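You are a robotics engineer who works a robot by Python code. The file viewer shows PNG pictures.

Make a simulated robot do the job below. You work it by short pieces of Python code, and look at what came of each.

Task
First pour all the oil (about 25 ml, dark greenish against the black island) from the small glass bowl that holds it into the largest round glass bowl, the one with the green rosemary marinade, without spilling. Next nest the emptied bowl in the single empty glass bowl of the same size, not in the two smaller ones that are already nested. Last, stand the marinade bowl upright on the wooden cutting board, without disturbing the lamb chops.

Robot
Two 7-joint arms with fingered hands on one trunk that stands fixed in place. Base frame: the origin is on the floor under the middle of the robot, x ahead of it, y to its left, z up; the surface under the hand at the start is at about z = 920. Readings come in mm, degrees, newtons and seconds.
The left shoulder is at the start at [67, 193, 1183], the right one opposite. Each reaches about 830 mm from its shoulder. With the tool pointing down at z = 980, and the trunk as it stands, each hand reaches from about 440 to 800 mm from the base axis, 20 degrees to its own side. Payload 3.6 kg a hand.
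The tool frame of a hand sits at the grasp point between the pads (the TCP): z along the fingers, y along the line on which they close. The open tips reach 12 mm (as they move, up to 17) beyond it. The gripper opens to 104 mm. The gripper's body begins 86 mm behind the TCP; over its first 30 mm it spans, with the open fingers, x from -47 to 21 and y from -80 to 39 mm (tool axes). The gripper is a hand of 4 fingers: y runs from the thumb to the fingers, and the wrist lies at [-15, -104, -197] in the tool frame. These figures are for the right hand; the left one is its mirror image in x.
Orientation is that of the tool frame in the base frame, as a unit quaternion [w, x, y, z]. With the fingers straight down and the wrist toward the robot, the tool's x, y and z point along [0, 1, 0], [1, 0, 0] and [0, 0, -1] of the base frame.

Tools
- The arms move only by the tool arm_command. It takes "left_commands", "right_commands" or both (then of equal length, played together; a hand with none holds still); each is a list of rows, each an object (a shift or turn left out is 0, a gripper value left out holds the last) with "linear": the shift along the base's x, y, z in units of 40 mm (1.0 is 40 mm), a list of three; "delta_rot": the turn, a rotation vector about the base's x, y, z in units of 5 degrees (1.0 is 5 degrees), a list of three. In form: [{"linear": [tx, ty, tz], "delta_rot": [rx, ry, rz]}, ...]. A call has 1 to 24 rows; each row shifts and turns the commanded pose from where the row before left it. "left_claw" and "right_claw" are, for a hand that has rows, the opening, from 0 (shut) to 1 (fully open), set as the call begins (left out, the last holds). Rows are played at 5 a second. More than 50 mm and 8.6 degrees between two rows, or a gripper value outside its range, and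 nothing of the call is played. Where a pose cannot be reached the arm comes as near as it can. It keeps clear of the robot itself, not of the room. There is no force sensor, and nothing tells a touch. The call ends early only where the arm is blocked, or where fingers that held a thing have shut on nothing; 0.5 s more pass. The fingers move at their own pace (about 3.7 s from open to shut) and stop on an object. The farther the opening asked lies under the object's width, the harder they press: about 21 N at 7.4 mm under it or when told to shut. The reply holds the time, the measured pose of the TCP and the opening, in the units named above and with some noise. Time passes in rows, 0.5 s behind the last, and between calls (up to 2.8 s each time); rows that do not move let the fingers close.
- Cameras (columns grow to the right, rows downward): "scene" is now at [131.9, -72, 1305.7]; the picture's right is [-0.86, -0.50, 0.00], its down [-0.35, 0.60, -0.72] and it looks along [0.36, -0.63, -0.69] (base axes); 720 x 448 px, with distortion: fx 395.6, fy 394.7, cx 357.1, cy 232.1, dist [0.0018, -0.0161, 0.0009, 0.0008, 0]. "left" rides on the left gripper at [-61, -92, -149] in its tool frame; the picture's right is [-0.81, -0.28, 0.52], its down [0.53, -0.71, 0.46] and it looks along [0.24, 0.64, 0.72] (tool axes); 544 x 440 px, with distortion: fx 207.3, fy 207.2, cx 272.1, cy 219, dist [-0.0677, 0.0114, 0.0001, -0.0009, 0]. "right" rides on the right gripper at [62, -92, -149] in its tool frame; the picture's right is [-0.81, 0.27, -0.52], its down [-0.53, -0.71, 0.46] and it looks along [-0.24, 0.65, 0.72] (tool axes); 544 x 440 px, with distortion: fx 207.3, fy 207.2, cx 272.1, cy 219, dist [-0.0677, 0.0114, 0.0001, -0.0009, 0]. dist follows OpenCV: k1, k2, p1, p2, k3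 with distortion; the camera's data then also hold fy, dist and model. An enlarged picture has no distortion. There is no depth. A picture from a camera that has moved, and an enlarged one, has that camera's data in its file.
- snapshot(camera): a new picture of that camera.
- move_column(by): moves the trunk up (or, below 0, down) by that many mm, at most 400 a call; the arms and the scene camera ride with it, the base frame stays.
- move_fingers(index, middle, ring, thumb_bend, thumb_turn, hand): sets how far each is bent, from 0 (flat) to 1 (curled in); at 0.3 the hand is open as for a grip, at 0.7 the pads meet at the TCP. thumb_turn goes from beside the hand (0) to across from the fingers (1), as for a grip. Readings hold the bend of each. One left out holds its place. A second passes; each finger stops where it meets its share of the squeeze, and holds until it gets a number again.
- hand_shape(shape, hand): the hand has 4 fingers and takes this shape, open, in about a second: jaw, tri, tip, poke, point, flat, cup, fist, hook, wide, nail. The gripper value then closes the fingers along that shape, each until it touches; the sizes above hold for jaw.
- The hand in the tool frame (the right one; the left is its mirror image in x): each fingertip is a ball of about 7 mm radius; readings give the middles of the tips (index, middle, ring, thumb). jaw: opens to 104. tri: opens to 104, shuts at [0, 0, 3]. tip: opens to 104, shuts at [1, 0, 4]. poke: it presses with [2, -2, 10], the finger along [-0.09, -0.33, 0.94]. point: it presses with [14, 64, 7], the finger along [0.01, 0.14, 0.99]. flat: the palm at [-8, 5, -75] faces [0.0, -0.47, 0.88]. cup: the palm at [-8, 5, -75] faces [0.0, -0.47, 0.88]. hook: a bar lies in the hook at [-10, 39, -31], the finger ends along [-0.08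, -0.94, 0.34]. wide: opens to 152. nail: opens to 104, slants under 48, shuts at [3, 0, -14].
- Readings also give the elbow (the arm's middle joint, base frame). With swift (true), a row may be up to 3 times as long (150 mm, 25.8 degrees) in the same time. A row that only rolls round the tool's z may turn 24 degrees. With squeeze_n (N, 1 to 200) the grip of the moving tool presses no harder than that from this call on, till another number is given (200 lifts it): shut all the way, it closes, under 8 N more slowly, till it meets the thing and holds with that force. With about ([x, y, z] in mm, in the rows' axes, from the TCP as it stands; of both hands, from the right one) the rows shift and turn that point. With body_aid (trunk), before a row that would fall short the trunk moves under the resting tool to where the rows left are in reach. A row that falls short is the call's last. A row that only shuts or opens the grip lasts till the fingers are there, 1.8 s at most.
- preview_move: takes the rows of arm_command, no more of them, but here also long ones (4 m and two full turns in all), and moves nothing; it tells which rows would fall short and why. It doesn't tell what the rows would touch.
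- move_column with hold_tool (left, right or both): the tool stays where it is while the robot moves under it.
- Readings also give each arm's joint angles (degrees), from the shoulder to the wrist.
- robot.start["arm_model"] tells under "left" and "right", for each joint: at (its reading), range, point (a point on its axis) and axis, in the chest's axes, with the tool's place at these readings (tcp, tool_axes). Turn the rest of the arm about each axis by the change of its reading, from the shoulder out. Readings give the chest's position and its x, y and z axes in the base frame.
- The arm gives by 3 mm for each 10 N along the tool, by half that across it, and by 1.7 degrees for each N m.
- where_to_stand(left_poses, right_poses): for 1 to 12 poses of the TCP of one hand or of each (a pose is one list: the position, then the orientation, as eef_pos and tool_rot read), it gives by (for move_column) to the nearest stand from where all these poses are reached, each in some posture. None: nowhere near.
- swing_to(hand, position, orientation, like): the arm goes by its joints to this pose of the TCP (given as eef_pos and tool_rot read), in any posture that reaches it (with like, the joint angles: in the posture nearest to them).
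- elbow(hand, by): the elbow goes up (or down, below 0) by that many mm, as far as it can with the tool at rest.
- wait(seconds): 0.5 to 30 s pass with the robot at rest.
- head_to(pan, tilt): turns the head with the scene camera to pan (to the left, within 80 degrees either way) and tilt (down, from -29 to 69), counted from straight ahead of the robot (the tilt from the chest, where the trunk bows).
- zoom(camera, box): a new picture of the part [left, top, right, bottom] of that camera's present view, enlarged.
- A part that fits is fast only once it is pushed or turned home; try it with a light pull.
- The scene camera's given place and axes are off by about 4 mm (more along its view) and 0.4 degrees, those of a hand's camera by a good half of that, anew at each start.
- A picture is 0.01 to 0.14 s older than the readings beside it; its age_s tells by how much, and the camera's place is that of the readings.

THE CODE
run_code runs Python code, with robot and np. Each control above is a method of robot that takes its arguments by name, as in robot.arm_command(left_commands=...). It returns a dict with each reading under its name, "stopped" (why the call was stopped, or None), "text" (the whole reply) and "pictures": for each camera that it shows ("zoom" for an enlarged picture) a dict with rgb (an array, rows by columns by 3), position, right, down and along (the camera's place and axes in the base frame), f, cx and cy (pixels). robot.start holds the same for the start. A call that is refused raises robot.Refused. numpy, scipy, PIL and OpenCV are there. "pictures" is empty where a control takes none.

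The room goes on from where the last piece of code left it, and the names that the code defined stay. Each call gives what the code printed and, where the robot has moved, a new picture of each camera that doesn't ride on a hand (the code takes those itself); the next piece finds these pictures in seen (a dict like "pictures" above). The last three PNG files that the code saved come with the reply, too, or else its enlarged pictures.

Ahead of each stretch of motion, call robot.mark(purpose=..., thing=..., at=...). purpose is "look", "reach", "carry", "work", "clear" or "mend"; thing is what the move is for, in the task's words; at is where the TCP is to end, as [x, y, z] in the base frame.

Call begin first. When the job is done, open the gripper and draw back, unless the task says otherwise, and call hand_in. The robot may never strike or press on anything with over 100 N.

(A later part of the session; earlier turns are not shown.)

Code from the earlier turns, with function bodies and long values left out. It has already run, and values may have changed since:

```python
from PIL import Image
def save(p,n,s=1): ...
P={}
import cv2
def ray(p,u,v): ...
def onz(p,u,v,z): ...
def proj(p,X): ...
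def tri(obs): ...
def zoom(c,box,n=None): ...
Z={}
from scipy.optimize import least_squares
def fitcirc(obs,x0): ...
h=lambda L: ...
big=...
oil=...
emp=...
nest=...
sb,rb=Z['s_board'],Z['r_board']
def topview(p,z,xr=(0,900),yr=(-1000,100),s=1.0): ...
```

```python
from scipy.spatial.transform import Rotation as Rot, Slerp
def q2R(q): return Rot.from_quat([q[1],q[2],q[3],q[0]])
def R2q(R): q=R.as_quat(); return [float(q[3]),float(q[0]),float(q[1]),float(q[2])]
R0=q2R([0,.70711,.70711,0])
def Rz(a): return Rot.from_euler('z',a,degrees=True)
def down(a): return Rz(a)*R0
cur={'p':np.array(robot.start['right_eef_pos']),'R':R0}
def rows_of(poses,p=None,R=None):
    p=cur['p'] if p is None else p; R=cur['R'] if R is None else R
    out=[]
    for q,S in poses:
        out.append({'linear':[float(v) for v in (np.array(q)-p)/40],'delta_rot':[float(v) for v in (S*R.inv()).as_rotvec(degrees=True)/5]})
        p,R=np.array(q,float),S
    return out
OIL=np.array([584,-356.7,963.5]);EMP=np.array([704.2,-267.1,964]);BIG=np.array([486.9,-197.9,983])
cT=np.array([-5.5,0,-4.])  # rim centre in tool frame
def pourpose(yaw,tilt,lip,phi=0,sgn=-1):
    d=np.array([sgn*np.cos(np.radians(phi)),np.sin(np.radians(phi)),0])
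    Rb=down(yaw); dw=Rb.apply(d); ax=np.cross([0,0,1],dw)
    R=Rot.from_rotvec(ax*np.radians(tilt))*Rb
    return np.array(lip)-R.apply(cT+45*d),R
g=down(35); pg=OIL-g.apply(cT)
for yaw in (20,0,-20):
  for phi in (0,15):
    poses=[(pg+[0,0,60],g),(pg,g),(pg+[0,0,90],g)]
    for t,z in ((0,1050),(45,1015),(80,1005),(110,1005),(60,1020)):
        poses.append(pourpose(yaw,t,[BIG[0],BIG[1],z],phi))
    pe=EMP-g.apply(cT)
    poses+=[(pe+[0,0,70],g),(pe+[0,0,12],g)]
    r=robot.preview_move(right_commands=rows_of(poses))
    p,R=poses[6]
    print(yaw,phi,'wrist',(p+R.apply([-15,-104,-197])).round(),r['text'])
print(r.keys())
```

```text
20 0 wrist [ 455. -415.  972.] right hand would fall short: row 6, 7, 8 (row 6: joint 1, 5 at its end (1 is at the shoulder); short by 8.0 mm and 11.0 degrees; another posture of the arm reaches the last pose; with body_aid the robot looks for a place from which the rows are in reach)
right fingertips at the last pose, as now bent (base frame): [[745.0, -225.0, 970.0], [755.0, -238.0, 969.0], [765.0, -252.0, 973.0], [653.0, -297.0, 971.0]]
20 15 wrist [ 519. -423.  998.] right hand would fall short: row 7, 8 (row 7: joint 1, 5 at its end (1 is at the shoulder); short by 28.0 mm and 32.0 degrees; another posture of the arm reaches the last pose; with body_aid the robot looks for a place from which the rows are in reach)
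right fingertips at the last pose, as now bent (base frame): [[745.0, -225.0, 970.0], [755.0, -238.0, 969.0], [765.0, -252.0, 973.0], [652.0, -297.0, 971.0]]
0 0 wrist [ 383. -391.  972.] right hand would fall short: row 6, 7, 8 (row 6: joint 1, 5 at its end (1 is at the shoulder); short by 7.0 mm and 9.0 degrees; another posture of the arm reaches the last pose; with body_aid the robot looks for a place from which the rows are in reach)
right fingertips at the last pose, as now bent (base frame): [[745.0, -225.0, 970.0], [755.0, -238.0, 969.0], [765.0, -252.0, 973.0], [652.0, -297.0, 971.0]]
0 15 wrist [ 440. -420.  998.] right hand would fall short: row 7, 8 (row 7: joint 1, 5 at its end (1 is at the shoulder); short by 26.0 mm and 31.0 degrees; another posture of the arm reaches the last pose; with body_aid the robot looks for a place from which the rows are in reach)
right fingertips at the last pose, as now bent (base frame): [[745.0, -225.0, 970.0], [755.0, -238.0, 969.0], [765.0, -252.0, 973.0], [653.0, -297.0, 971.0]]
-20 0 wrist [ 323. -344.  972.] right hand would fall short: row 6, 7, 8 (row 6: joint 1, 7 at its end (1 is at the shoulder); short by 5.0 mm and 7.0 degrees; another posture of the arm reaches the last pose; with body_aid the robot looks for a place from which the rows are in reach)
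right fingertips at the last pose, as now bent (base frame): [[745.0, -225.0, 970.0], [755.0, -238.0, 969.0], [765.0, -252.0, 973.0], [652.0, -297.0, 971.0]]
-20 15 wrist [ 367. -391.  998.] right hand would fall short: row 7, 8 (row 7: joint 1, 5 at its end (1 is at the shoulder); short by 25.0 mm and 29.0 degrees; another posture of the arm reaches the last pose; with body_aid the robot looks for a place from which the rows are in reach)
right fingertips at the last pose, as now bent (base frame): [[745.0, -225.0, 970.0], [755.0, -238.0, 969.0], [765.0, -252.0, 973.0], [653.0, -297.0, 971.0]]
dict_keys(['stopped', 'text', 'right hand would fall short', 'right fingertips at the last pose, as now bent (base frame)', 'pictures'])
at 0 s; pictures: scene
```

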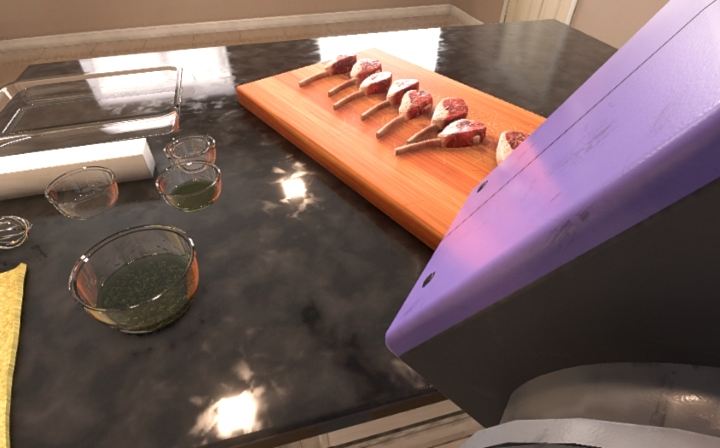

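```python
AM=robot.start['arm_model']['right']
CP=np.array(robot.start['chest position']);CA=np.array(robot.start['chest axes']).T
pt=np.array(AM['point']);axs=np.array(AM['axis']);at=np.array(AM['at']);rng=np.array(AM['range'])
def fk(q):
    R=np.eye(3);t=np.zeros(3);pts=[]
    for i in range(7):
        pts.append(R@pt[i]+t)
        Ri=Rot.from_rotvec(axs[i]/np.linalg.norm(axs[i])*np.radians(q[i]-at[i])).as_matrix()
        t=t+R@(pt[i]-Ri@pt[i]);R=R@Ri
    return CA@(R@AM['tcp']+t)+CP,CA@R@np.array(AM['tool_axes']).T,np.array(pts)@CA.T+CP
print(fk(at))
for sgn in (1,):
 for yaw in (50,35,15,0,-20):
  for phi in (0,20):
    poses=[(pg+[0,0,60],g),(pg,g),(pg+[0,0,90],g)]
    for t,z in ((0,1050),(45,1015),(80,1005),(95,1005),(110,1005),(60,1020)):
        poses.append(pourpose(yaw,t,[BIG[0],BIG[1],z],phi,sgn))
    poses+=[(pe+[0,0,70],g),(pe+[0,0,12],g)]
    r=robot.preview_move(right_commands=rows_of(poses))
    p,R=poses[6]
    print(yaw,phi,'wrist',(p+R.apply([-15,-104,-197])).round(),r['text'].split('\n')[0])
```

```text
(array([ 405.68158, -432.2    , 1225.94006]), array([[ 2.7003000e-04,  9.9997413e-01,  8.4915000e-04],
       [ 1.0000000e+00, -3.0000000e-04,  3.0000000e-04],
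       [ 3.1155000e-04,  8.4915000e-04, -9.9997413e-01]]), array([[  65.938  , -125.3    , 1183.358  ],
       [  65.938  , -193.3    , 1183.358  ],
       [  50.81443, -280.3    , 1214.34227],
       [  41.31562, -482.9    , 1300.43456],
       [ 125.11354, -489.4    , 1348.0916 ],
       [ 301.00468, -447.2    , 1423.05746],
       [ 334.12372, -447.2    , 1379.13974]]))
50 0 wrist [ 269. -151. 1042.] right hand would fall short: row 6, 7, 8, 9 (row 6: joint 4 at its end (1 is at the shoulder); short by 11.0 mm and 17.0 degrees; another posture of the arm reaches the last pose; with body_aid the robot looks for a place from which the rows are in reach)
50 20 wrist [ 305.  -72. 1077.] right hand would fall short: row 7, 8, 9 (row 7: joint 2, 6 at its end (1 is at the shoulder); short by 6.0 mm and 8.0 degrees; another posture of the arm reaches the last pose; with body_aid the robot looks for a place from which the rows are in reach)
35 0 wrist [ 289.  -96. 1042.] right hand would fall short: row 7, 8, 9 (row 7: joint 2, 6 at its end (1 is at the shoulder); short by 9.0 mm and 12.0 degrees; another posture of the arm reaches the last pose; with body_aid the robot looks for a place from which the rows are in reach)
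35 20 wrist [ 344.  -29. 1077.] right hand would fall short: row 6, 7, 8, 9 (row 6: joint 2, 6 at its end (1 is at the shoulder); short by 4.0 mm and 5.0 degrees; another posture of the arm reaches the last pose; with body_aid the robot looks for a place from which the rows are in reach)
15 0 wrist [ 335.  -35. 1042.] right hand would fall short: row 6, 7, 8, 9 (row 6: joint 2, 6 at its end (1 is at the shoulder); short by 9.0 mm and 14.0 degrees; another posture of the arm reaches the last pose; with body_aid the robot looks for a place from which the rows are in reach)
15 20 wrist [ 410.   10. 1077.] right hand would fall short: row 6, 7, 8, 9, 10 (row 6: the arm would meet the other arm; short by 20.0 mm and 34.0 degrees; another posture of the arm reaches the last pose; with body_aid the robot looks for a place from which the rows are in reach)
0 0 wrist [ 3.830e+02 -1.000e+00  1.042e+03] right hand would fall short: row 6, 7, 8, 9, 10 (row 6: the arm would meet the other arm; short by 20.0 mm and 35.0 degrees; another posture of the arm reaches the last pose; with body_aid the robot looks for a place from which the rows are in reach)
0 20 wrist [ 467.   22. 1077.] right hand would fall short: row 5, 6, 7, 8, 9, 10 (row 5: the arm would meet the other arm; short by 1.0 mm and 4.0 degrees; another posture of the arm reaches the last pose; with body_aid the robot looks for a place from which the rows are in reach)
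-20 0 wrist [ 457.   23. 1042.] right hand would fall short: row 5, 6, 7, 8, 9, 10 (row 5: the arm would meet the other arm; short by 3.0 mm and 15.0 degrees; another posture of the arm reaches the last pose; with body_aid the robot looks for a place from which the rows are in reach)
-20 20 wrist [ 543.   16. 1077.] right hand would fall short: row 6, 7, 8, 9, 10 (row 6: joint 2, 6 at its end (1 is at the shoulder); short by 22.0 mm and 36.0 degrees; another posture of the arm reaches the last pose; with body_aid the robot looks for a place from which the rows are in reach)
at 0 s; pictures: scene
```

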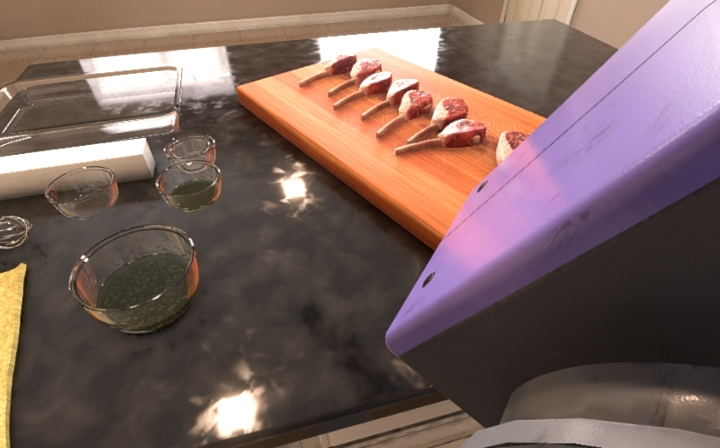

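```python
axn=axs/np.linalg.norm(axs,axis=1)[:,None]
Ks=[np.array([[0,-a[2],a[1]],[a[2],0,-a[0]],[-a[1],a[0],0]]) for a in axn]
TA=Rot.from_matrix(np.array(AM['tool_axes']).T).as_matrix()
def fkj(q,CP=CP,CA=CA):
    R=CA.copy();t=CP.copy();pts=[];A=[]
    for i in range(7):
        pts.append(R@pt[i]+t);A.append(R@axn[i])
        a=np.radians(q[i]-at[i]);Ri=np.eye(3)+np.sin(a)*Ks[i]+(1-np.cos(a))*Ks[i]@Ks[i]
        t=t+R@(pt[i]-Ri@pt[i]);R=R@Ri
    p=R@AM['tcp']+t;pts=np.array(pts);A=np.array(A)
    J=np.r_[np.cross(A,p-pts).T/300,A.T]
    return p,R@TA,pts,J
def ik(p,R,q0,n=60):
    q=np.array(q0,float);Rm=R.as_matrix()
    for _ in range(n):
        pp,RR,pts,J=fkj(q)
        e=np.r_[(p-pp)/300,cv2.Rodrigues(Rm@RR.T)[0].ravel()]
        if np.linalg.norm(e)<1e-4: return q,pts,J,True
        dq=J.T@np.linalg.solve(J@J.T+1e-4*np.eye(6),e)
        m=np.abs(dq).max()
        if m>.3: dq*=.3/m
        q+=np.degrees(dq)
    return q,pts,J,False
def margin(q): return np.minimum(q-rng[:,0],rng[:,1]-q).min()
def family(p,R,q0,step=8,N=25):
    q,pts,J,ok=ik(p,R,q0)
    if not ok: return []
    out=[(q,pts)];n0=np.linalg.svd(J)[2][-1]
    for s in (1,-1):
        qq=q.copy();n=n0*s
        for k in range(N):
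            qq,pts,J,ok=ik(p,R,qq+n*step)
            if not ok: break
            m=np.linalg.svd(J)[2][-1];n=m*np.sign(m@n)
            out.append((qq,pts)) if s==1 else out.insert(0,(qq,pts))
    return out
np.set_printoptions(suppress=True,linewidth=160)
def show(p,R,q0):
    F=family(p,R,q0)
    for q,pts in F[::2]:
        if margin(q)>-8: print('  ',q.round(),'elbow',pts[3].round(),'m',margin(q).round())
    return max(F,key=lambda a:margin(a[0]))[0]
print('grasp');q=show(pg,g,at)
for t in (0,45,80,105):
    print('tilt',t);q=show(*pourpose(20,t,[BIG[0],BIG[1],1005 if t else 1050],10),q)
```

```text
grasp
   [-25. 130.  19.  80. 160. -31. -56.] elbow [ 247. -425. 1291.] m 4.0
   [-28. 127.  26.  80. 149. -32. -48.] elbow [ 241. -436. 1276.] m 15.0
   [-31. 123.  35.  80. 139. -35. -42.] elbow [ 234. -446. 1260.] m 24.0
   [-36. 120.  44.  80. 130. -38. -37.] elbow [ 229. -454. 1242.] m 27.0
   [-43. 117.  55.  80. 122. -42. -33.] elbow [ 225. -460. 1224.] m 23.0
   [-50. 115.  66.  80. 115. -46. -30.] elbow [ 222. -464. 1207.] m 16.0
   [-58. 114.  78.  80. 110. -49. -28.] elbow [ 219. -466. 1190.] m 8.0
   [-67. 114.  90.  80. 105. -53. -26.] elbow [ 218. -467. 1174.] m -1.0
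tilt 0
   [-72. 119. 113. 129.  69. -80.  48.] elbow [ 242. -452. 1167.] m -6.0
   [-62. 118. 102. 129.  71. -75.  50.] elbow [ 237. -456. 1192.] m 4.0
   [-52. 117.  90. 129.  72. -70.  51.] elbow [ 232. -457. 1215.] m 14.0
   [-42. 118.  79. 129.  73. -65.  53.] elbow [ 228. -456. 1239.] m 15.0
   [-33. 119.  68. 129.  75. -60.  54.] elbow [ 223. -452. 1263.] m 15.0
   [-23. 122.  57. 129.  76. -55.  56.] elbow [ 218. -446. 1290.] m 15.0
   [-14. 126.  46. 129.  77. -48.  58.] elbow [ 213. -435. 1319.] m 15.0
   [ -7. 131.  36. 129.  79. -41.  60.] elbow [ 207. -417. 1352.] m 15.0
   [ -1. 138.  27. 129.  80. -32.  63.] elbow [ 201. -391. 1385.] m 9.0
   [  4. 147.  19. 129.  81. -22.  67.] elbow [ 196. -357. 1417.] m 0.0
tilt 45
   [-14. 124.  23. 107. 169. -34. -17.] elbow [ 209. -444. 1305.] m -5.0
   [-18. 120.  30. 107. 159. -36.  -9.] elbow [ 204. -455. 1285.] m 5.0
   [-24. 117.  39. 107. 150. -38.  -1.] elbow [ 201. -464. 1265.] m 14.0
   [-31. 114.  49. 107. 142. -40.   5.] elbow [ 198. -471. 1245.] m 22.0
   [-39. 111.  59. 107. 136. -43.   9.] elbow [ 196. -475. 1226.] m 27.0
   [-48. 110.  70. 107. 131. -45.  13.] elbow [ 195. -478. 1209.] m 18.0
   [-57. 109.  82. 107. 127. -48.  16.] elbow [ 195. -479. 1193.] m 9.0
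   [-67. 109.  94. 107. 123. -51.  19.] elbow [ 194. -479. 1177.] m -1.0
tilt 80
   [-73. 113.  86.  85. 168. -62.  -5.] elbow [ 212. -469. 1157.] m -7.0
tilt 105
at 0 s; pictures: none, as the robot has not moved
```

```python
def flip(q):
    q=np.array(q,float).copy();q[4]-=180*np.sign(q[4]);q[5]*=-1;q[6]-=180*np.sign(q[6]);return q
def both(p,R,seed=[-25,110,60,90,130,-40,0]):
    F=family(p,R,seed,step=10,N=30)
    res=[]
    for q,pts in F:
        q=(q+180)%360-180
        if np.minimum(q-rng[:,0],rng[:,1]-q)[:4].min()>0: res.append((q,pts))
    return res
def sh(p,R):
    for q,pts in both(p,R)[::3]: print('  ',q.round(),flip(q)[4:].round(),'elbow',pts[3].round(),'m',margin(q).round(),margin(flip(q)).round())
print('start');sh(cur['p'],R0)
print('grasp');sh(pg,g)
for yaw in (35,0):
  for t in (0,45,80,105):
    print('yaw',yaw,'tilt',t);sh(*pourpose(yaw,t,[BIG[0],BIG[1],1005 if t else 1050],10))
```

```text
start
   [ -63.   96.  139.  103.   89. -103.   17.] [ -91.  103. -163.] elbow [ 119. -501. 1206.] m 3.0 3.0
   [ -43.   95.  117.  103.   91. -100.   17.] [ -89.  100. -163.] elbow [ 110. -502. 1214.] m 15.0 9.0
   [-22.  94.  95. 103.  92. -98.  17.] [ -88.   98. -163.] elbow [ 104. -502. 1219.] m 17.0 9.0
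   [ -2.  94.  73. 103.  93. -97.  17.] [ -87.   97. -163.] elbow [  98. -502. 1225.] m 18.0 9.0
   [ 18.  95.  51. 103.  95. -94.  17.] [ -85.   94. -163.] elbow [  92. -502. 1232.] m 21.0 9.0
   [ 38.  98.  29. 103.  98. -91.  16.] [ -82.   91. -164.] elbow [  80. -500. 1245.] m 24.0 8.0
   [ 51. 107.   8. 103. 105. -81.  15.] [ -75.   81. -165.] elbow [  54. -491. 1281.] m 34.0 7.0
   [ 52. 122.  -6. 103. 118. -66.   8.] [ -62.   66. -172.] elbow [  25. -460. 1342.] m 25.0 0.0
   [ 47. 136. -15. 103. 136. -54.  -3.] [-44.  54. 177.] elbow [  16. -415. 1399.] m 11.0 -5.0
grasp
   [ -22.  147.   -4.   80. -150.  -32.  -90.] [30. 32. 90.] elbow [ 281. -367. 1332.] m 0.0 0.0
   [ -22.  139.    6.   80. -172.  -30.  -75.] [  8.  30. 105.] elbow [ 264. -396. 1317.] m -8.0 8.0
   [-24. 132.  16.  80. 165. -30. -59.] [-15.  30. 121.] elbow [ 250. -420. 1296.] m -1.0 15.0
   [-29. 125.  30.  80. 145. -34. -45.] [-35.  34. 135.] elbow [ 238. -441. 1269.] m 19.0 22.0
   [-38. 119.  47.  80. 127. -39. -35.] [-53.  39. 145.] elbow [ 228. -456. 1237.] m 28.0 27.0
   [-52. 115.  69.  80. 114. -46. -29.] [-66.  46. 151.] elbow [ 221. -465. 1204.] m 14.0 14.0
yaw 35 tilt 0
   [-64. 113. 104. 128.  81. -67.  29.] [ -99.   67. -151.] elbow [ 215. -469. 1188.] m 2.0 2.0
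   [-45. 113.  82. 128.  83. -59.  30.] [ -97.   59. -150.] elbow [ 208. -469. 1225.] m 16.0 16.0
   [-27. 115.  60. 128.  86. -51.  31.] [ -94.   51. -149.] elbow [ 201. -464. 1265.] m 16.0 16.0
   [-10. 122.  40. 128.  91. -40.  31.] [ -89.   40. -149.] elbow [ 193. -447. 1316.] m 16.0 16.0
   [  2. 134.  22. 128.  99. -25.  29.] [ -81.   25. -151.] elbow [ 187. -409. 1376.] m 13.0 13.0
   [  6. 146.  12. 128. 115. -12.  17.] [ -65.   12. -163.] elbow [ 184. -363. 1419.] m 1.0 1.0
yaw 35 tilt 45
   [ -14.  146.    5.   97. -155.  -53.  -54.] [ 25.  53. 126.] elbow [ 258. -367. 1360.] m 1.0 1.0
   [ -17.  135.   18.   97. -174.  -50.  -39.] [  6.  50. 141.] elbow [ 243. -409. 1326.] m -10.0 12.0
   [-24. 125.  33.  97. 168. -51. -25.] [-12.  51. 155.] elbow [ 232. -438. 1287.] m -4.0 17.0
   [-36. 119.  52.  97. 153. -54. -14.] [-27.  54. 166.] elbow [ 225. -456. 1246.] m 11.0 6.0
   [-51. 115.  73.  97. 141. -58.  -5.] [-39.  58. 175.] elbow [ 222. -464. 1209.] m 15.0 -3.0
yaw 35 tilt 80
   [ -38.  146.    9.   70. -140.  -90.  -42.] [ 40.  90. 138.] elbow [ 315. -364. 1268.] m 1.0 1.0
   [ -42.  136.   29.   70. -157.  -83.  -32.] [ 23.  83. 148.] elbow [ 294. -400. 1242.] m 7.0 11.0
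   [ -51.  129.   49.   70. -172.  -81.  -23.] [  8.  81. 157.] elbow [ 277. -423. 1209.] m -8.0 15.0
   [-63. 125.  71.  70. 175. -80. -14.] [ -5.  80. 166.] elbow [ 266. -434. 1174.] m -11.0 3.0
yaw 35 tilt 105
   [ -58.  144.   23.   52. -132. -106.  -25.] [ 48. 106. 155.] elbow [ 328. -365. 1180.] m 3.0 3.0
   [ -64.  138.   45.   52. -148. -100.  -17.] [ 32. 100. 163.] elbow [ 310. -388. 1159.] m 2.0 2.0
yaw 0 tilt 0
   [-64. 126. 104. 128.  62. -90.  72.] [-118.   90. -108.] elbow [ 273. -428. 1186.] m 2.0 2.0
   [-46. 126.  83. 128.  66. -79.  77.] [-114.   79. -103.] elbow [ 263. -430. 1240.] m 16.0 16.0
   [-29. 129.  63. 128.  70. -68.  81.] [-110.   68.  -99.] elbow [ 252. -420. 1295.] m 16.0 16.0
   [-13. 137.  44. 128.  73. -55.  86.] [-107.   55.  -94.] elbow [ 237. -392. 1355.] m 10.0 10.0
yaw 0 tilt 45
   [  -2.  147.   -2.  119. -115.  -22.  -69.] [ 65.  22. 111.] elbow [ 217. -366. 1397.] m 0.0 0.0
   [  -2.  138.    3.  119. -136.  -15.  -52.] [ 44.  15. 128.] elbow [ 204. -401. 1373.] m 9.0 9.0
   [  -3.  133.    7.  119. -158.  -12.  -33.] [ 22.  12. 147.] elbow [ 198. -419. 1356.] m 6.0 14.0
   [  -4.  129.   10.  119. -179.  -11.  -13.] [  1.  11. 167.] elbow [ 193. -432. 1342.] m -15.0 5.0
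   [ -5. 126.  14. 119. 159. -12.   7.] [ -21.   12. -173.] elbow [ 189. -443. 1328.] m 5.0 -1.0
   [ -7. 121.  19. 119. 138. -15.  27.] [ -42.   15. -153.] elbow [ 184. -456. 1307.] m 25.0 19.0
   [-14. 114.  30. 119. 118. -21.  43.] [ -62.   21. -137.] elbow [ 178. -471. 1274.] m 25.0 25.0
   [-28. 108.  49. 119. 107. -29.  50.] [ -73.   29. -130.] elbow [ 173. -483. 1235.] m 25.0 25.0
   [-47. 105.  71. 119. 101. -35.  53.] [ -79.   35. -127.] elbow [ 171. -488. 1204.] m 19.0 19.0
   [-66. 104.  93. 119.  97. -40.  55.] [ -83.   40. -125.] elbow [ 171. -489. 1179.] m 0.0 0.0
yaw 0 tilt 80
   [ -19.  144.  -10.  105. -108.  -64.  -62.] [ 72.  64. 118.] elbow [ 264. -381. 1338.] m 3.0 3.0
   [ -17.  129.    2.  105. -124.  -50.  -54.] [ 56.  50. 126.] elbow [ 224. -435. 1305.] m 18.0 18.0
   [ -20.  117.   15.  105. -142.  -41.  -41.] [ 38.  41. 139.] elbow [ 195. -467. 1264.] m 22.0 30.0
   [ -29.  109.   30.  105. -159.  -36.  -28.] [ 21.  36. 152.] elbow [ 176. -483. 1227.] m 5.0 20.0
   [ -43.  104.   49.  105. -173.  -34.  -17.] [  7.  34. 163.] elbow [ 164. -490. 1199.] m -9.0 9.0
   [-60. 102.  70. 105. 176. -34.  -8.] [ -4.  34. 172.] elbow [ 157. -493. 1178.] m -12.0 0.0
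yaw 0 tilt 105
   [-36. 144.  -7.  94. -99. -90. -54.] [ 81.  90. 126.] elbow [ 303. -380. 1270.] m 3.0 3.0
   [ -37.  129.    8.   94. -114.  -75.  -50.] [ 66.  75. 130.] elbow [ 258. -432. 1247.] m 18.0 18.0
   [ -43.  117.   26.   94. -128.  -64.  -43.] [ 52.  64. 137.] elbow [ 221. -464. 1212.] m 23.0 23.0
   [ -56.  110.   46.   94. -140.  -57.  -35.] [ 40.  57. 145.] elbow [ 196. -478. 1180.] m 10.0 10.0
at 0 s; pictures: none, as the robot has not moved
```

```python
def nat(p,R,zs=(1040,1090,1140,1190)):
    F=family(p,R,[90,60,-60,95,110,-50,0],step=5,N=32)
    F=[((q+180)%360-180,pts) for q,pts in F]
    s=''
    for z in zs:
        if not F: break
        q,pts=min(F,key=lambda a:abs(a[1][3][2]-z))
        s+=' | %s z%d m%d'%(' '.join('%d'%v for v in q),pts[3][2],margin(q))
    return s
print('grasp',nat(pg,g));print('nest',nat(pe+[0,0,12],g))
for phi in (0,):
 for yaw in (0,-15,-30,-45):
  for t in (0,45,65,85,105):
    p,R=pourpose(yaw,t,[BIG[0],BIG[1],1005 if t else 1050],phi)
    print(phi,yaw,t,nat(p,R))
for yaw in (60,45,30):
  for t in (0,45,65,80):
    p,R=pourpose(yaw,t,[BIG[0]+10,BIG[1]-15,1015 if t else 1050],0,1)
    print('+x',yaw,t);sh(p,R)
```

```text
| 61 68 -29 123 79 -50 58 z1094 m20 | 82 75 -54 123 82 -40 61 z1140 m20 | 124 77 -102 123 85 -29 62 z1190 m20
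0 0 65  | 38 60 -5 117 97 -44 43 z1036 m26 | 44 71 -19 117 107 -32 39 z1090 m26 | 68 80 -49 117 122 -22 29 z1140 m26 | 134 81 -121 117 150 -14 4 z1190 m13
0 0 85  | 31 62 -8 110 136 -32 14 z1040 m27 | 39 73 -24 110 161 -26 -6 z1091 m2 | 71 81 -64 110 -169 -25 -30 z1139 m-5 | 137 78 -137 110 -141 -30 -53 z1191 m9
0 0 105  | 32 64 -21 102 -177 -36 -21 z1040 m-13 | 49 73 -47 102 -153 -39 -39 z1089 m10 | 94 76 -100 102 -133 -47 -54 z1140 m30 | 124 72 -137 102 -121 -55 -61 z1176 m9
0 -15 0  | 82 28 -34 122 32 -124 58 z1042 m-9 | 91 37 -46 122 43 -116 69 z1088 m-1 | 102 43 -61 122 52 -107 78 z1138 m7 | 116 47 -77 122 58 -98 84 z1188 m16
0 -15 45  | 52 58 -16 130 56 -64 79 z1042 m13 | 60 67 -28 130 57 -56 85 z1085 m13 | 83 75 -56 130 56 -46 93 z1140 m13 | 123 77 -100 130 53 -38 102 z1188 m13
0 -15 65  | 31 61 -2 128 66 -38 76 z1038 m15 | 34 72 -11 128 63 -27 84 z1088 m15 | 54 82 -37 128 54 -18 99 z1140 m15 | 141 83 -130 128 27 -10 131 z1190 m15
0 -15 85  | 18 63 0 122 104 -12 45 z1043 m21 | 20 74 -9 122 164 -3 -10 z1090 m0 | 42 83 -37 122 -107 -10 -93 z1139 m21 | 65 85 -62 122 -102 -13 -96 z1152 m21
0 -15 105  | 18 64 -12 115 -147 -21 -55 z1040 m16 | 31 75 -33 115 -121 -30 -76 z1091 m28 | 82 81 -91 115 -107 -41 -84 z1139 m28 | 85 81 -95 115 -107 -41 -84 z1141 m28
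0 -30 0  | 83 23 -35 117 21 -131 64 z1041 m-16 | 93 32 -49 117 38 -124 79 z1090 m-9 | 104 38 -62 117 49 -116 89 z1138 m-1 | 116 42 -78 117 57 -107 96 z1189 m7
0 -30 45  | 57 56 -23 136 39 -75 99 z1040 m7 | 69 65 -39 136 39 -67 108 z1091 m7 | 90 71 -64 136 39 -61 117 z1140 m7 | 122 73 -100 136 37 -54 127 z1190 m7
0 -30 65  | 31 62 -8 137 33 -46 110 z1039 m6 | 39 73 -20 137 25 -40 125 z1091 m6 | 64 81 -50 137 16 -36 141 z1140 m6 | 135 81 -124 137 5 -34 158 z1188 m6
0 -30 85  | 13 63 -2 133 -176 19 -36 z1038 m-12 | 17 73 -10 133 156 21 -3 z1087 m7 | 43 84 -42 133 138 28 20 z1139 m10 | 145 82 -149 133 129 36 35 z1188 m-2
0 -30 105  | 12 63 -13 125 -86 -23 -122 z1036 m18 | 12 63 -13 125 -86 -23 -122 z1036 m18 | 12 63 -13 125 -86 -23 -122 z1036 m18 | 12 63 -13 125 -86 -23 -122 z1036 m18
0 -45 0  | 83 17 -34 110 9 -137 68 z1038 m-22 | 94 28 -50 110 34 -131 89 z1093 m-16 | 104 34 -63 110 47 -124 99 z1138 m-9 | 116 37 -78 110 58 -115 107 z1188 m0
0 -45 45  | 66 53 -35 138 26 -89 116 z1044 m5 | 79 61 -51 138 29 -84 125 z1093 m5 | 97 65 -72 138 31 -79 134 z1141 m5 | 120 66 -97 138 32 -74 143 z1188 m5
0 -45 65  | 44 62 -25 143 11 -65 133 z1043 m0 | 57 70 -41 143 9 -63 144 z1088 m0 | 89 76 -76 143 5 -61 157 z1141 m0 | 129 74 -119 143 2 -61 169 z1191 m0
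0 -45 85  | 22 63 -17 141 159 45 -17 z1036 m2 | 39 74 -38 141 152 50 -1 z1091 m2 | 85 80 -88 141 148 56 11 z1140 m2 | 134 74 -142 141 145 63 23 z1192 m2
0 -45 105  | 23 66 -32 133 115 48 29 z1042 m10 | 50 74 -64 133 116 60 36 z1088 m10 | 73 75 -89 133 116 65 39 z1111 m10 | 73 75 -89 133 116 65 39 z1111 m10
+x 60 0
   [  -8.  146.    9.   94. -176.  -40.  -79.] [  4.  40. 101.] elbow [ 239. -365. 1380.] m -12.0 1.0
   [-11. 137.  21.  94. 163. -41. -63.] [-17.  41. 117.] elbow [ 232. -400. 1351.] m 1.0 10.0
   [-18. 128.  35.  94. 145. -45. -50.] [-35.  45. 130.] elbow [ 228. -428. 1313.] m 19.0 19.0
   [-29. 122.  54.  94. 130. -52. -40.] [-50.  52. 140.] elbow [ 228. -447. 1271.] m 25.0 25.0
   [-44. 118.  75.  94. 119. -59. -34.] [-61.  59. 146.] elbow [ 231. -455. 1232.] m 22.0 22.0
   [-61. 118.  97.  94. 110. -67. -30.] [-70.  67. 150.] elbow [ 236. -456. 1195.] m 5.0 5.0
+x 60 45
   [-60. 107.  88. 132.  47. -52.  -2.] [-133.   52.  178.] elbow [ 183. -484. 1188.] m 6.0 -6.0
   [-41. 108.  67. 132.  46. -47.   4.] [-134.   47. -176.] elbow [ 183. -482. 1218.] m 12.0 -4.0
   [-23. 112.  46. 132.  43. -42.  12.] [-137.   42. -168.] elbow [ 184. -474. 1256.] m 12.0 4.0
   [ -9. 120.  28. 132.  36. -35.  26.] [-144.   35. -154.] elbow [ 187. -455. 1306.] m 12.0 12.0
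   [ -2. 131.  16. 132.  24. -29.  45.] [-156.   29. -135.] elbow [ 192. -424. 1354.] m 12.0 8.0
   [  1. 140.   8. 132.   8. -26.  67.] [-172.   26. -113.] elbow [ 198. -389. 1389.] m 7.0 -8.0
+x 60 65
   [-61. 107.  78. 142.  12. -59.  11.] [-168.   59. -169.] elbow [ 184. -484. 1182.] m 2.0 -4.0
   [-42. 109.  57. 142.  10. -58.  19.] [-170.   58. -161.] elbow [ 189. -480. 1215.] m 2.0 -6.0
   [-24. 115.  37. 142.   6. -56.  30.] [-174.   56. -150.] elbow [ 197. -468. 1259.] m 2.0 -10.0
   [-12. 127.  21. 142.  -0. -56.  47.] [ 180.   56. -133.] elbow [ 211. -436. 1318.] m 2.0 -16.0
   [ -6. 143.   9. 142.  -8. -57.  68.] [ 172.   57. -112.] elbow [ 228. -379. 1377.] m 2.0 -8.0
+x 60 80
+x 45 0
   [-61. 113.  99. 103.  99. -63. -10.] [-81.  63. 170.] elbow [ 215. -469. 1193.] m 5.0 2.0
   [-44. 114.  76. 103. 105. -56. -12.] [-75.  56. 168.] elbow [ 210. -468. 1227.] m 22.0 4.0
   [-27. 117.  55. 103. 114. -48. -15.] [-66.  48. 165.] elbow [ 207. -461. 1264.] m 30.0 7.0
   [-14. 123.  35. 103. 126. -40. -22.] [-54.  40. 158.] elbow [ 206. -445. 1308.] m 24.0 14.0
   [ -7. 132.  21. 103. 144. -32. -35.] [-36.  32. 145.] elbow [ 208. -418. 1349.] m 15.0 15.0
   [ -4. 140.  11. 103. 165. -28. -51.] [-15.  28. 129.] elbow [ 214. -389. 1379.] m -1.0 7.0
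+x 45 45
   [-62. 113.  91. 134.  38. -70.  15.] [-142.   70. -165.] elbow [ 213. -470. 1186.] m 4.0 4.0
   [-43. 114.  69. 134.  39. -65.  22.] [-141.   65. -158.] elbow [ 212. -467. 1225.] m 10.0 10.0
   [-25. 119.  48. 134.  38. -59.  31.] [-142.   59. -149.] elbow [ 212. -456. 1271.] m 10.0 10.0
   [-11. 129.  30. 134.  35. -51.  44.] [-145.   51. -136.] elbow [ 213. -428. 1330.] m 10.0 10.0
   [ -3. 142.  17. 134.  27. -43.  63.] [-153.   43. -117.] elbow [ 216. -379. 1386.] m 5.0 5.0
+x 45 65
   [-62. 118.  79. 142.  12. -83.  20.] [-168.   83. -160.] elbow [ 237. -456. 1182.] m 2.0 -4.0
   [-43. 122.  58. 142.  13. -81.  31.] [-167.   81. -149.] elbow [ 244. -446. 1232.] m 2.0 -3.0
   [-27. 130.  39. 142.  14. -78.  44.] [-166.   78. -136.] elbow [ 252. -421. 1292.] m 2.0 -2.0
   [-15. 144.  24. 142.  14. -74.  61.] [-166.   74. -119.] elbow [ 259. -368. 1358.] m 2.0 -2.0
+x 45 80
   [-61. 124.  66. 143.  -8. -95.  21.] [ 172.   95. -159.] elbow [ 264. -436. 1179.] m 1.0 -8.0
   [-44. 131.  47. 143.  -3. -96.  34.] [ 177.   96. -146.] elbow [ 281. -414. 1237.] m 1.0 -13.0
   [-31. 143.  31. 143.   2. -96.  50.] [-178.   96. -130.] elbow [ 297. -369. 1302.] m 1.0 -14.0
+x 30 0
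   [-61. 110.  99. 110.  87. -63.  12.] [ -93.   63. -168.] elbow [ 200. -476. 1193.] m 5.0 4.0
   [-43. 110.  76. 110.  91. -56.  12.] [ -89.   56. -168.] elbow [ 195. -476. 1225.] m 23.0 4.0
   [-25. 114.  54. 110.  97. -49.  12.] [ -83.   49. -168.] elbow [ 191. -470. 1261.] m 33.0 4.0
   [-10. 121.  34. 110. 105. -38.   9.] [ -75.   38. -171.] elbow [ 189. -454. 1307.] m 26.0 1.0
   [ -2. 131.  18. 110. 120. -27.  -0.] [-60.  27. 180.] elbow [ 191. -423. 1356.] m 16.0 -8.0
   [  1. 140.   9. 110. 141. -20. -16.] [-39.  20. 164.] elbow [ 196. -392. 1388.] m 7.0 7.0
   [  2. 146.   4. 110. 163. -17. -34.] [-17.  17. 146.] elbow [ 201. -367. 1406.] m 1.0 1.0
+x 30 45
   [-65. 120.  93. 133.  35. -88.  28.] [-145.   88. -152.] elbow [ 248. -448. 1180.] m 1.0 1.0
   [-46. 122.  72. 133.  38. -82.  36.] [-142.   82. -144.] elbow [ 247. -445. 1230.] m 11.0 11.0
   [-29. 127.  52. 133.  40. -75.  45.] [-140.   75. -135.] elbow [ 245. -429. 1285.] m 11.0 11.0
   [-14. 137.  34. 133.  41. -65.  57.] [-139.   65. -123.] elbow [ 242. -393. 1348.] m 10.0 10.0
+x 30 65
   [ -62.  129.   80.  137.   16. -104.   28.] [-164.  104. -152.] elbow [ 285. -417. 1183.] m 4.0 0.0
   [-44. 133.  61. 137.  22. -99.  41.] [-158.   99. -139.] elbow [ 291. -403. 1244.] m 7.0 6.0
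   [-29. 142.  43. 137.  28. -93.  55.] [-152.   93. -125.] elbow [ 292. -369. 1310.] m 5.0 5.0
+x 30 80
   [ -64.  136.   72.  137.    0. -114.   23.] [-180.  114. -157.] elbow [ 310. -390. 1170.] m 1.0 -16.0
   [ -49.  142.   55.  137.   11. -113.   38.] [-169.  113. -142.] elbow [ 322. -367. 1232.] m 2.0 -5.0
at 0 s; pictures: none, as the robot has not moved
```

```python
for phi in (0,10):
 for yaw in (-3,-6,-9,-12,-15,-18,-22,-26):
    poses=[(pg+[0,0,60],g),(pg,g),(pg+[0,0,90],g)]
    for t,z in ((0,1050),(25,1030),(45,1015),(55,1010),(65,1005),(72,1005),(80,1005),(88,1005),(96,1005),(104,1005),(112,1010),(96,1010),(80,1010),(65,1010),(45,1020),(0,1050)):
        poses.append(pourpose(yaw,t,[BIG[0],BIG[1],z],phi))
    poses+=[(pe+[0,0,70],g),(pe+[0,0,12],g)]
    r=robot.preview_move(right_commands=rows_of(poses))
    p,R=poses[12]
    print(yaw,phi,'wrist',(p+R.apply([-15,-104,-197])).round(),r['text'].split('\n')[0][:170])
```

```text
-3 0 wrist [ 373. -388.  993.] right hand would fall short: row 10, 11, 12, 13, 14, 15, 16 (row 10: joint 1, 5 at its end (1 is at the shoulder); short by 7.0 mm and 9.0 degrees; another posture of the
-6 0 wrist [ 363. -382.  993.] every row is in reach
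-9 0 wrist [ 354. -375.  993.] every row is in reach
-12 0 wrist [ 344. -368.  993.] every row is in reach
-15 0 wrist [ 336. -360.  993.] right hand would fall short: row 10, 11, 12, 13, 14, 15, 16 (row 10: joint 1, 7 at its end (1 is at the shoulder); short by 6.0 mm and 7.0 degrees; another posture of the
-18 0 wrist [ 327. -352.  993.] right hand would fall short: row 10, 11, 12, 13, 14, 15, 16 (row 10: joint 1, 7 at its end (1 is at the shoulder); short by 6.0 mm and 7.0 degrees; another posture of the
-22 0 wrist [ 317. -341.  993.] right hand would fall short: row 10, 11, 12, 13, 14, 15, 16 (row 10: joint 1, 7 at its end (1 is at the shoulder); short by 6.0 mm and 7.0 degrees; another posture of the
-26 0 wrist [ 308. -328.  993.] right hand would fall short: row 10, 11, 12, 13, 14, 15, 16 (row 10: joint 1, 7 at its end (1 is at the shoulder); short by 5.0 mm and 7.0 degrees; another posture of the
-3 10 wrist [ 408. -409. 1010.] right hand would fall short: row 10, 11, 12, 13, 14, 15, 16 (row 10: joint 1, 5 at its end (1 is at the shoulder); short by 3.0 mm and 3.0 degrees; another posture of the
-6 10 wrist [ 397. -405. 1010.] right hand would fall short: row 10, 11, 12, 13, 14, 15, 16 (row 10: joint 1, 5 at its end (1 is at the shoulder); short by 2.0 mm and 3.0 degrees; another posture of the
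-9 10 wrist [ 386. -400. 1010.] right hand would fall short: row 11, 12, 13, 14, 15, 16 (row 11: joint 1, 5 at its end (1 is at the shoulder); short by 9.0 mm and 10.0 degrees; another posture of the ar
-12 10 wrist [ 376. -394. 1010.] right hand would fall short: row 11, 12, 13, 14, 15, 16 (row 11: joint 1, 5 at its end (1 is at the shoulder); short by 9.0 mm and 10.0 degrees; another posture of the ar
-15 10 wrist [ 366. -388. 1010.] right hand would fall short: row 11, 12, 13, 14, 15, 16 (row 11: joint 1, 5 at its end (1 is at the shoulder); short by 8.0 mm and 10.0 degrees; another posture of the ar
-18 10 wrist [ 356. -382. 1010.] right hand would fall short: row 11, 12, 13, 14, 15, 16 (row 11: joint 1, 5 at its end (1 is at the shoulder); short by 7.0 mm and 9.0 degrees; another posture of the arm
-22 10 wrist [ 343. -372. 1010.] every row is in reach
-26 10 wrist [ 332. -362. 1010.] right hand would fall short: row 11, 12, 13, 14, 15, 16 (row 11: joint 1, 7 at its end (1 is at the shoulder); short by 7.0 mm and 9.0 degrees; another posture of the arm
at 0 s; pictures: scene
```

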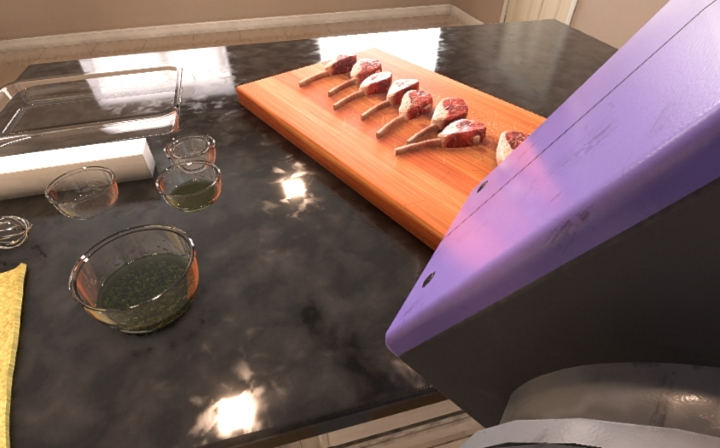

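```python
def ease(n):
    s=np.arange(1,n+1)/n; return s*s*(3-2*s)
def path(pts,R1,n,p0=None,Ra=None):
    p0=cur['p'] if p0 is None else p0; Ra=cur['R'] if Ra is None else Ra
    C=[np.array(p0,float)]+[np.array(a,float) for a in pts]; sl=Slerp([0,1],Rot.concatenate([Ra,R1])); out=[]
    for s in ease(n):
        c=C
        while len(c)>1: c=[(1-s)*a+s*b for a,b in zip(c[:-1],c[1:])]
        out.append((c[0],sl(s)))
    return out
def rep(r):
    print('stopped:',r['stopped']); print('\n'.join(l for l in r['text'].split('\n') if not l.startswith('left_')))
def go(poses,**kw):
    global last
    last=robot.arm_command(right_commands=rows_of(poses),**kw)
    cur['p'],cur['R']=np.array(poses[-1][0],float),poses[-1][1]
    rep(last); print('cmd',cur['p'].round(1),np.round(R2q(cur['R']),3),'rot err',(q2R(last['right_tool_rot'])*cur['R'].inv()).as_rotvec(degrees=True).round(1))
    return last
def snap(c): return robot.snapshot(camera=c)['pictures'][c]
def zat(c,X,half,n=None,s=1):
    p=snap(c);u,v=proj(p,X)[0];H,W=p['rgb'].shape[:2];a=W/H
    b=[int(max(0,u-half*a)),int(max(0,v-half)),int(min(W,u+half*a)),int(min(H,v+half))]
    z=zoom(c,b)
    if n: save(z,n,s)
    return z
g=down(30);pg=OIL-g.apply(cT);pre=np.array([pg[0],pg[1],1005])
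robot.mark(purpose='reach',thing='small glass bowl with the oil',at=[float(v) for v in pg])
go(path([pre+[0,0,110],pre],g,11))
Z['r1']=zat('right',OIL,75,'a.png',2);Z['s1']=zat('scene',OIL+[0,0,40],75,'b.png',2);Z['l1']=zat('left',OIL+[0,0,40],55,'c.png',2)
```

```text
stopped: None
time: 2.6
right_eef_pos: [581.9, -351.1, 1005.8]
right_tool_rot: [-0.003, 0.5, 0.866, 0.0]
right_finger_gap: 103.8
right_shape: jaw
right_bend: [0.3, 0.3, 0.3, 0.3, 0.97]
right_fingertips: [[6.4, 57.7, 3.0], [-10.2, 58.5, 3.4], [-27.9, 59.4, -0.6], [0.4, -58.1, 1.9]]
right_joint angles: [-25.3, 120.9, 37.1, 83.2, 128.0, -39.8, -27.1]
right_elbow: [220.2, -452.9, 1270.8]
right joints allow a turn about the tool's z of: [30.0, -60.0]
trunk travel left (down, up): [-416.0, 120.0]
chest position: [48.1, -0.7, 1192.4]
chest axes: [[0.8919, 0.0, -0.4521], [0.0, 1.0, 0.0], [0.4521, 0.0, 0.8919]]
head pan, tilt: [-59.8, 43.7]
cmd [ 581.2 -351.9 1005. ] [0.    0.5   0.866 0.   ] rot err [ 0.2  0.3 -0. ]
at 3 s; pictures: scene, a.png, b.png, c.png
```

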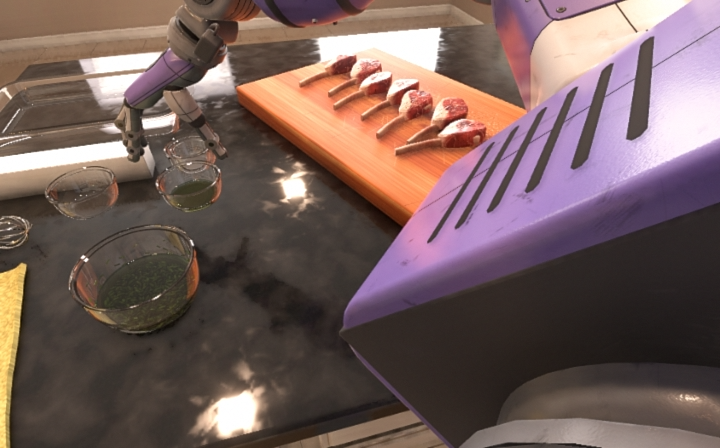

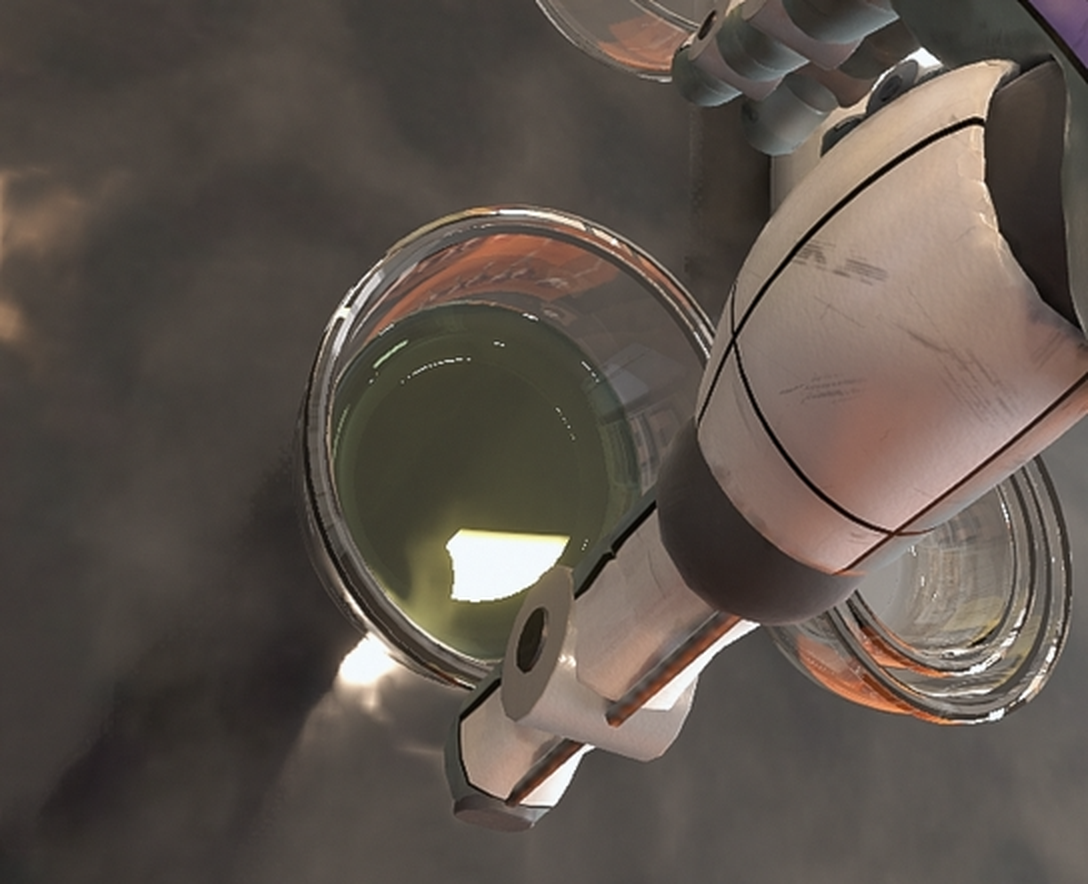

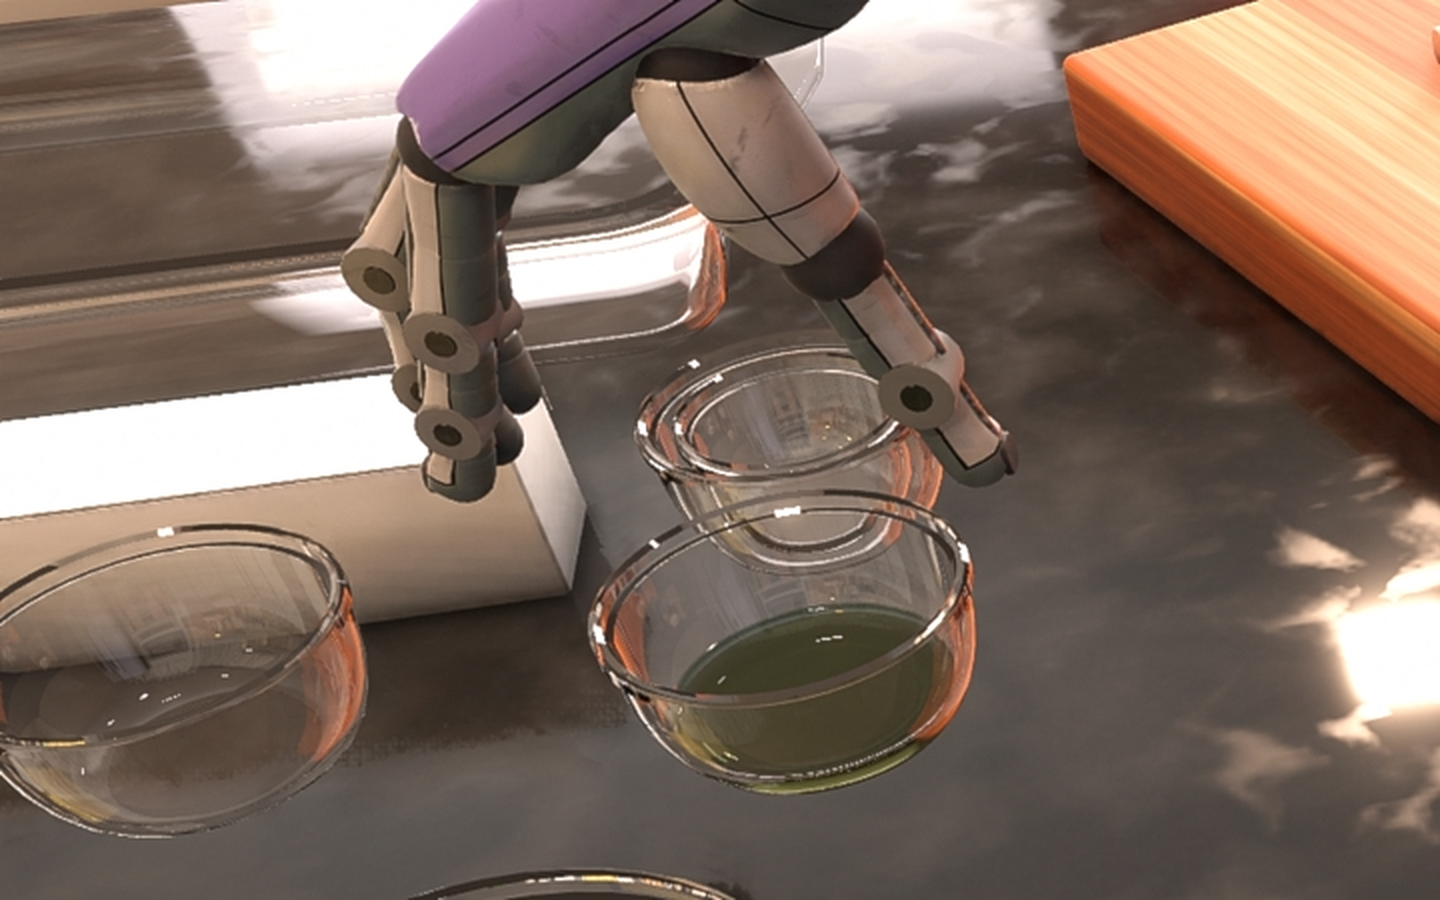

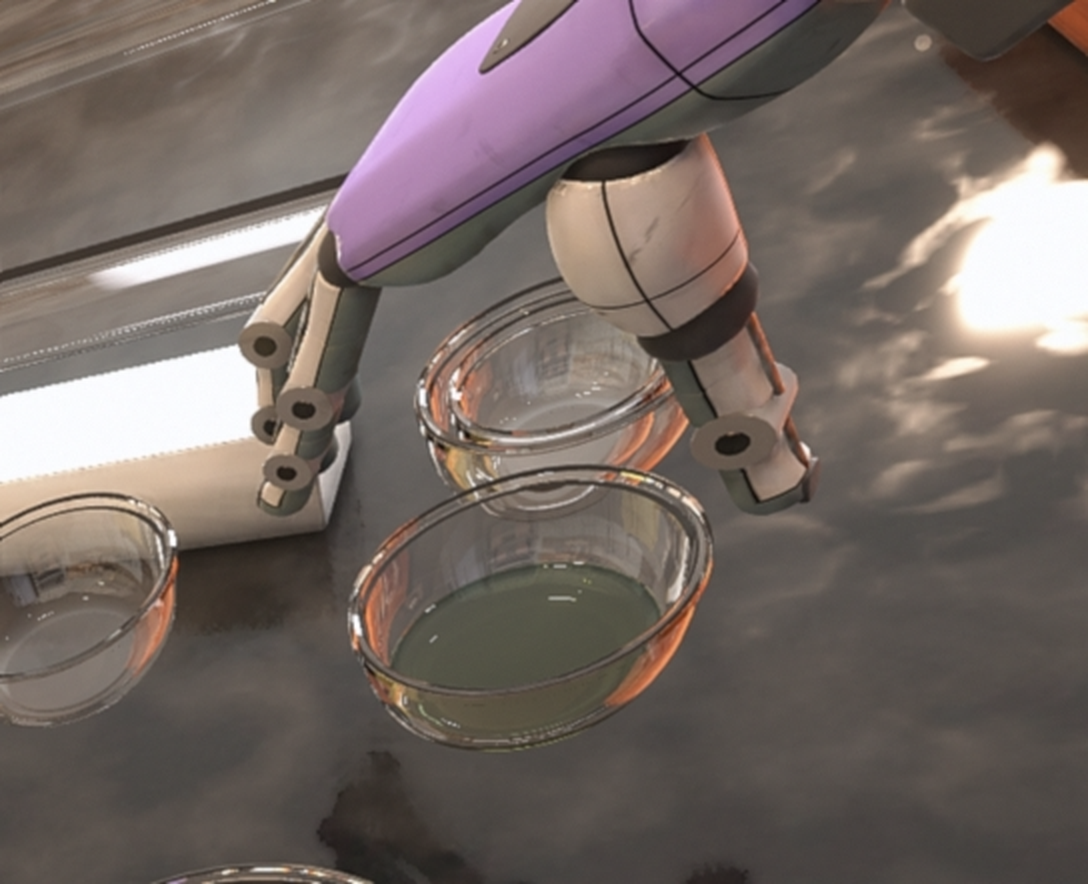

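```python
def circ(c,r,n=90):
    a=np.linspace(0,2*np.pi,n);return np.array(c)+np.c_[r*np.cos(a),r*np.sin(a),0*a]
def tipsw(r): return np.array(r['right_eef_pos'])+q2R(r['right_tool_rot']).apply(r['right_fingertips'])
def overlay(p,n,curves=(),balls=(),s=2):
    im=cv2.resize(p['rgb'],None,fx=s,fy=s,interpolation=cv2.INTER_CUBIC)
    for C in curves:
        for u,v in proj(p,C): cv2.circle(im,(int(round(u*s+.5)),int(round(v*s+.5))),1,(0,255,255),-1)
    for B in balls:
        u,v=proj(p,B)[0];cv2.circle(im,(int(round(u*s+.5)),int(round(v*s+.5))),2,(0,255,0),-1)
        d=B-p['position'];d/=np.linalg.norm(d);e=np.cross(d,[0,0,1]);e/=np.linalg.norm(e);f=np.cross(d,e)
        for a in np.linspace(0,6.28,24):
            u,v=proj(p,B+7*(e*np.cos(a)+f*np.sin(a)))[0];cv2.circle(im,(int(round(u*s+.5)),int(round(v*s+.5))),1,(0,255,0),-1)
    Image.fromarray(im).save(n)
T1=tipsw(last)
for k,n in (('r1','a'),('s1','b'),('l1','c')):
    overlay(Z[k],n+'.png',[circ(OIL,45)],T1); print(k,(proj(Z[k],T1)*2+.5).round())
```

```text
r1 [[695.  68.]
 [765. 113.]
 [850. 149.]
 [498. 724.]]
s1 [[463. 490.]
 [489. 453.]
 [509. 399.]
 [964. 472.]]
l1 [[289. 494.]
 [314. 454.]
 [338. 400.]
 [765. 486.]]
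at 3 s; pictures: a.png, b.png, c.png
```

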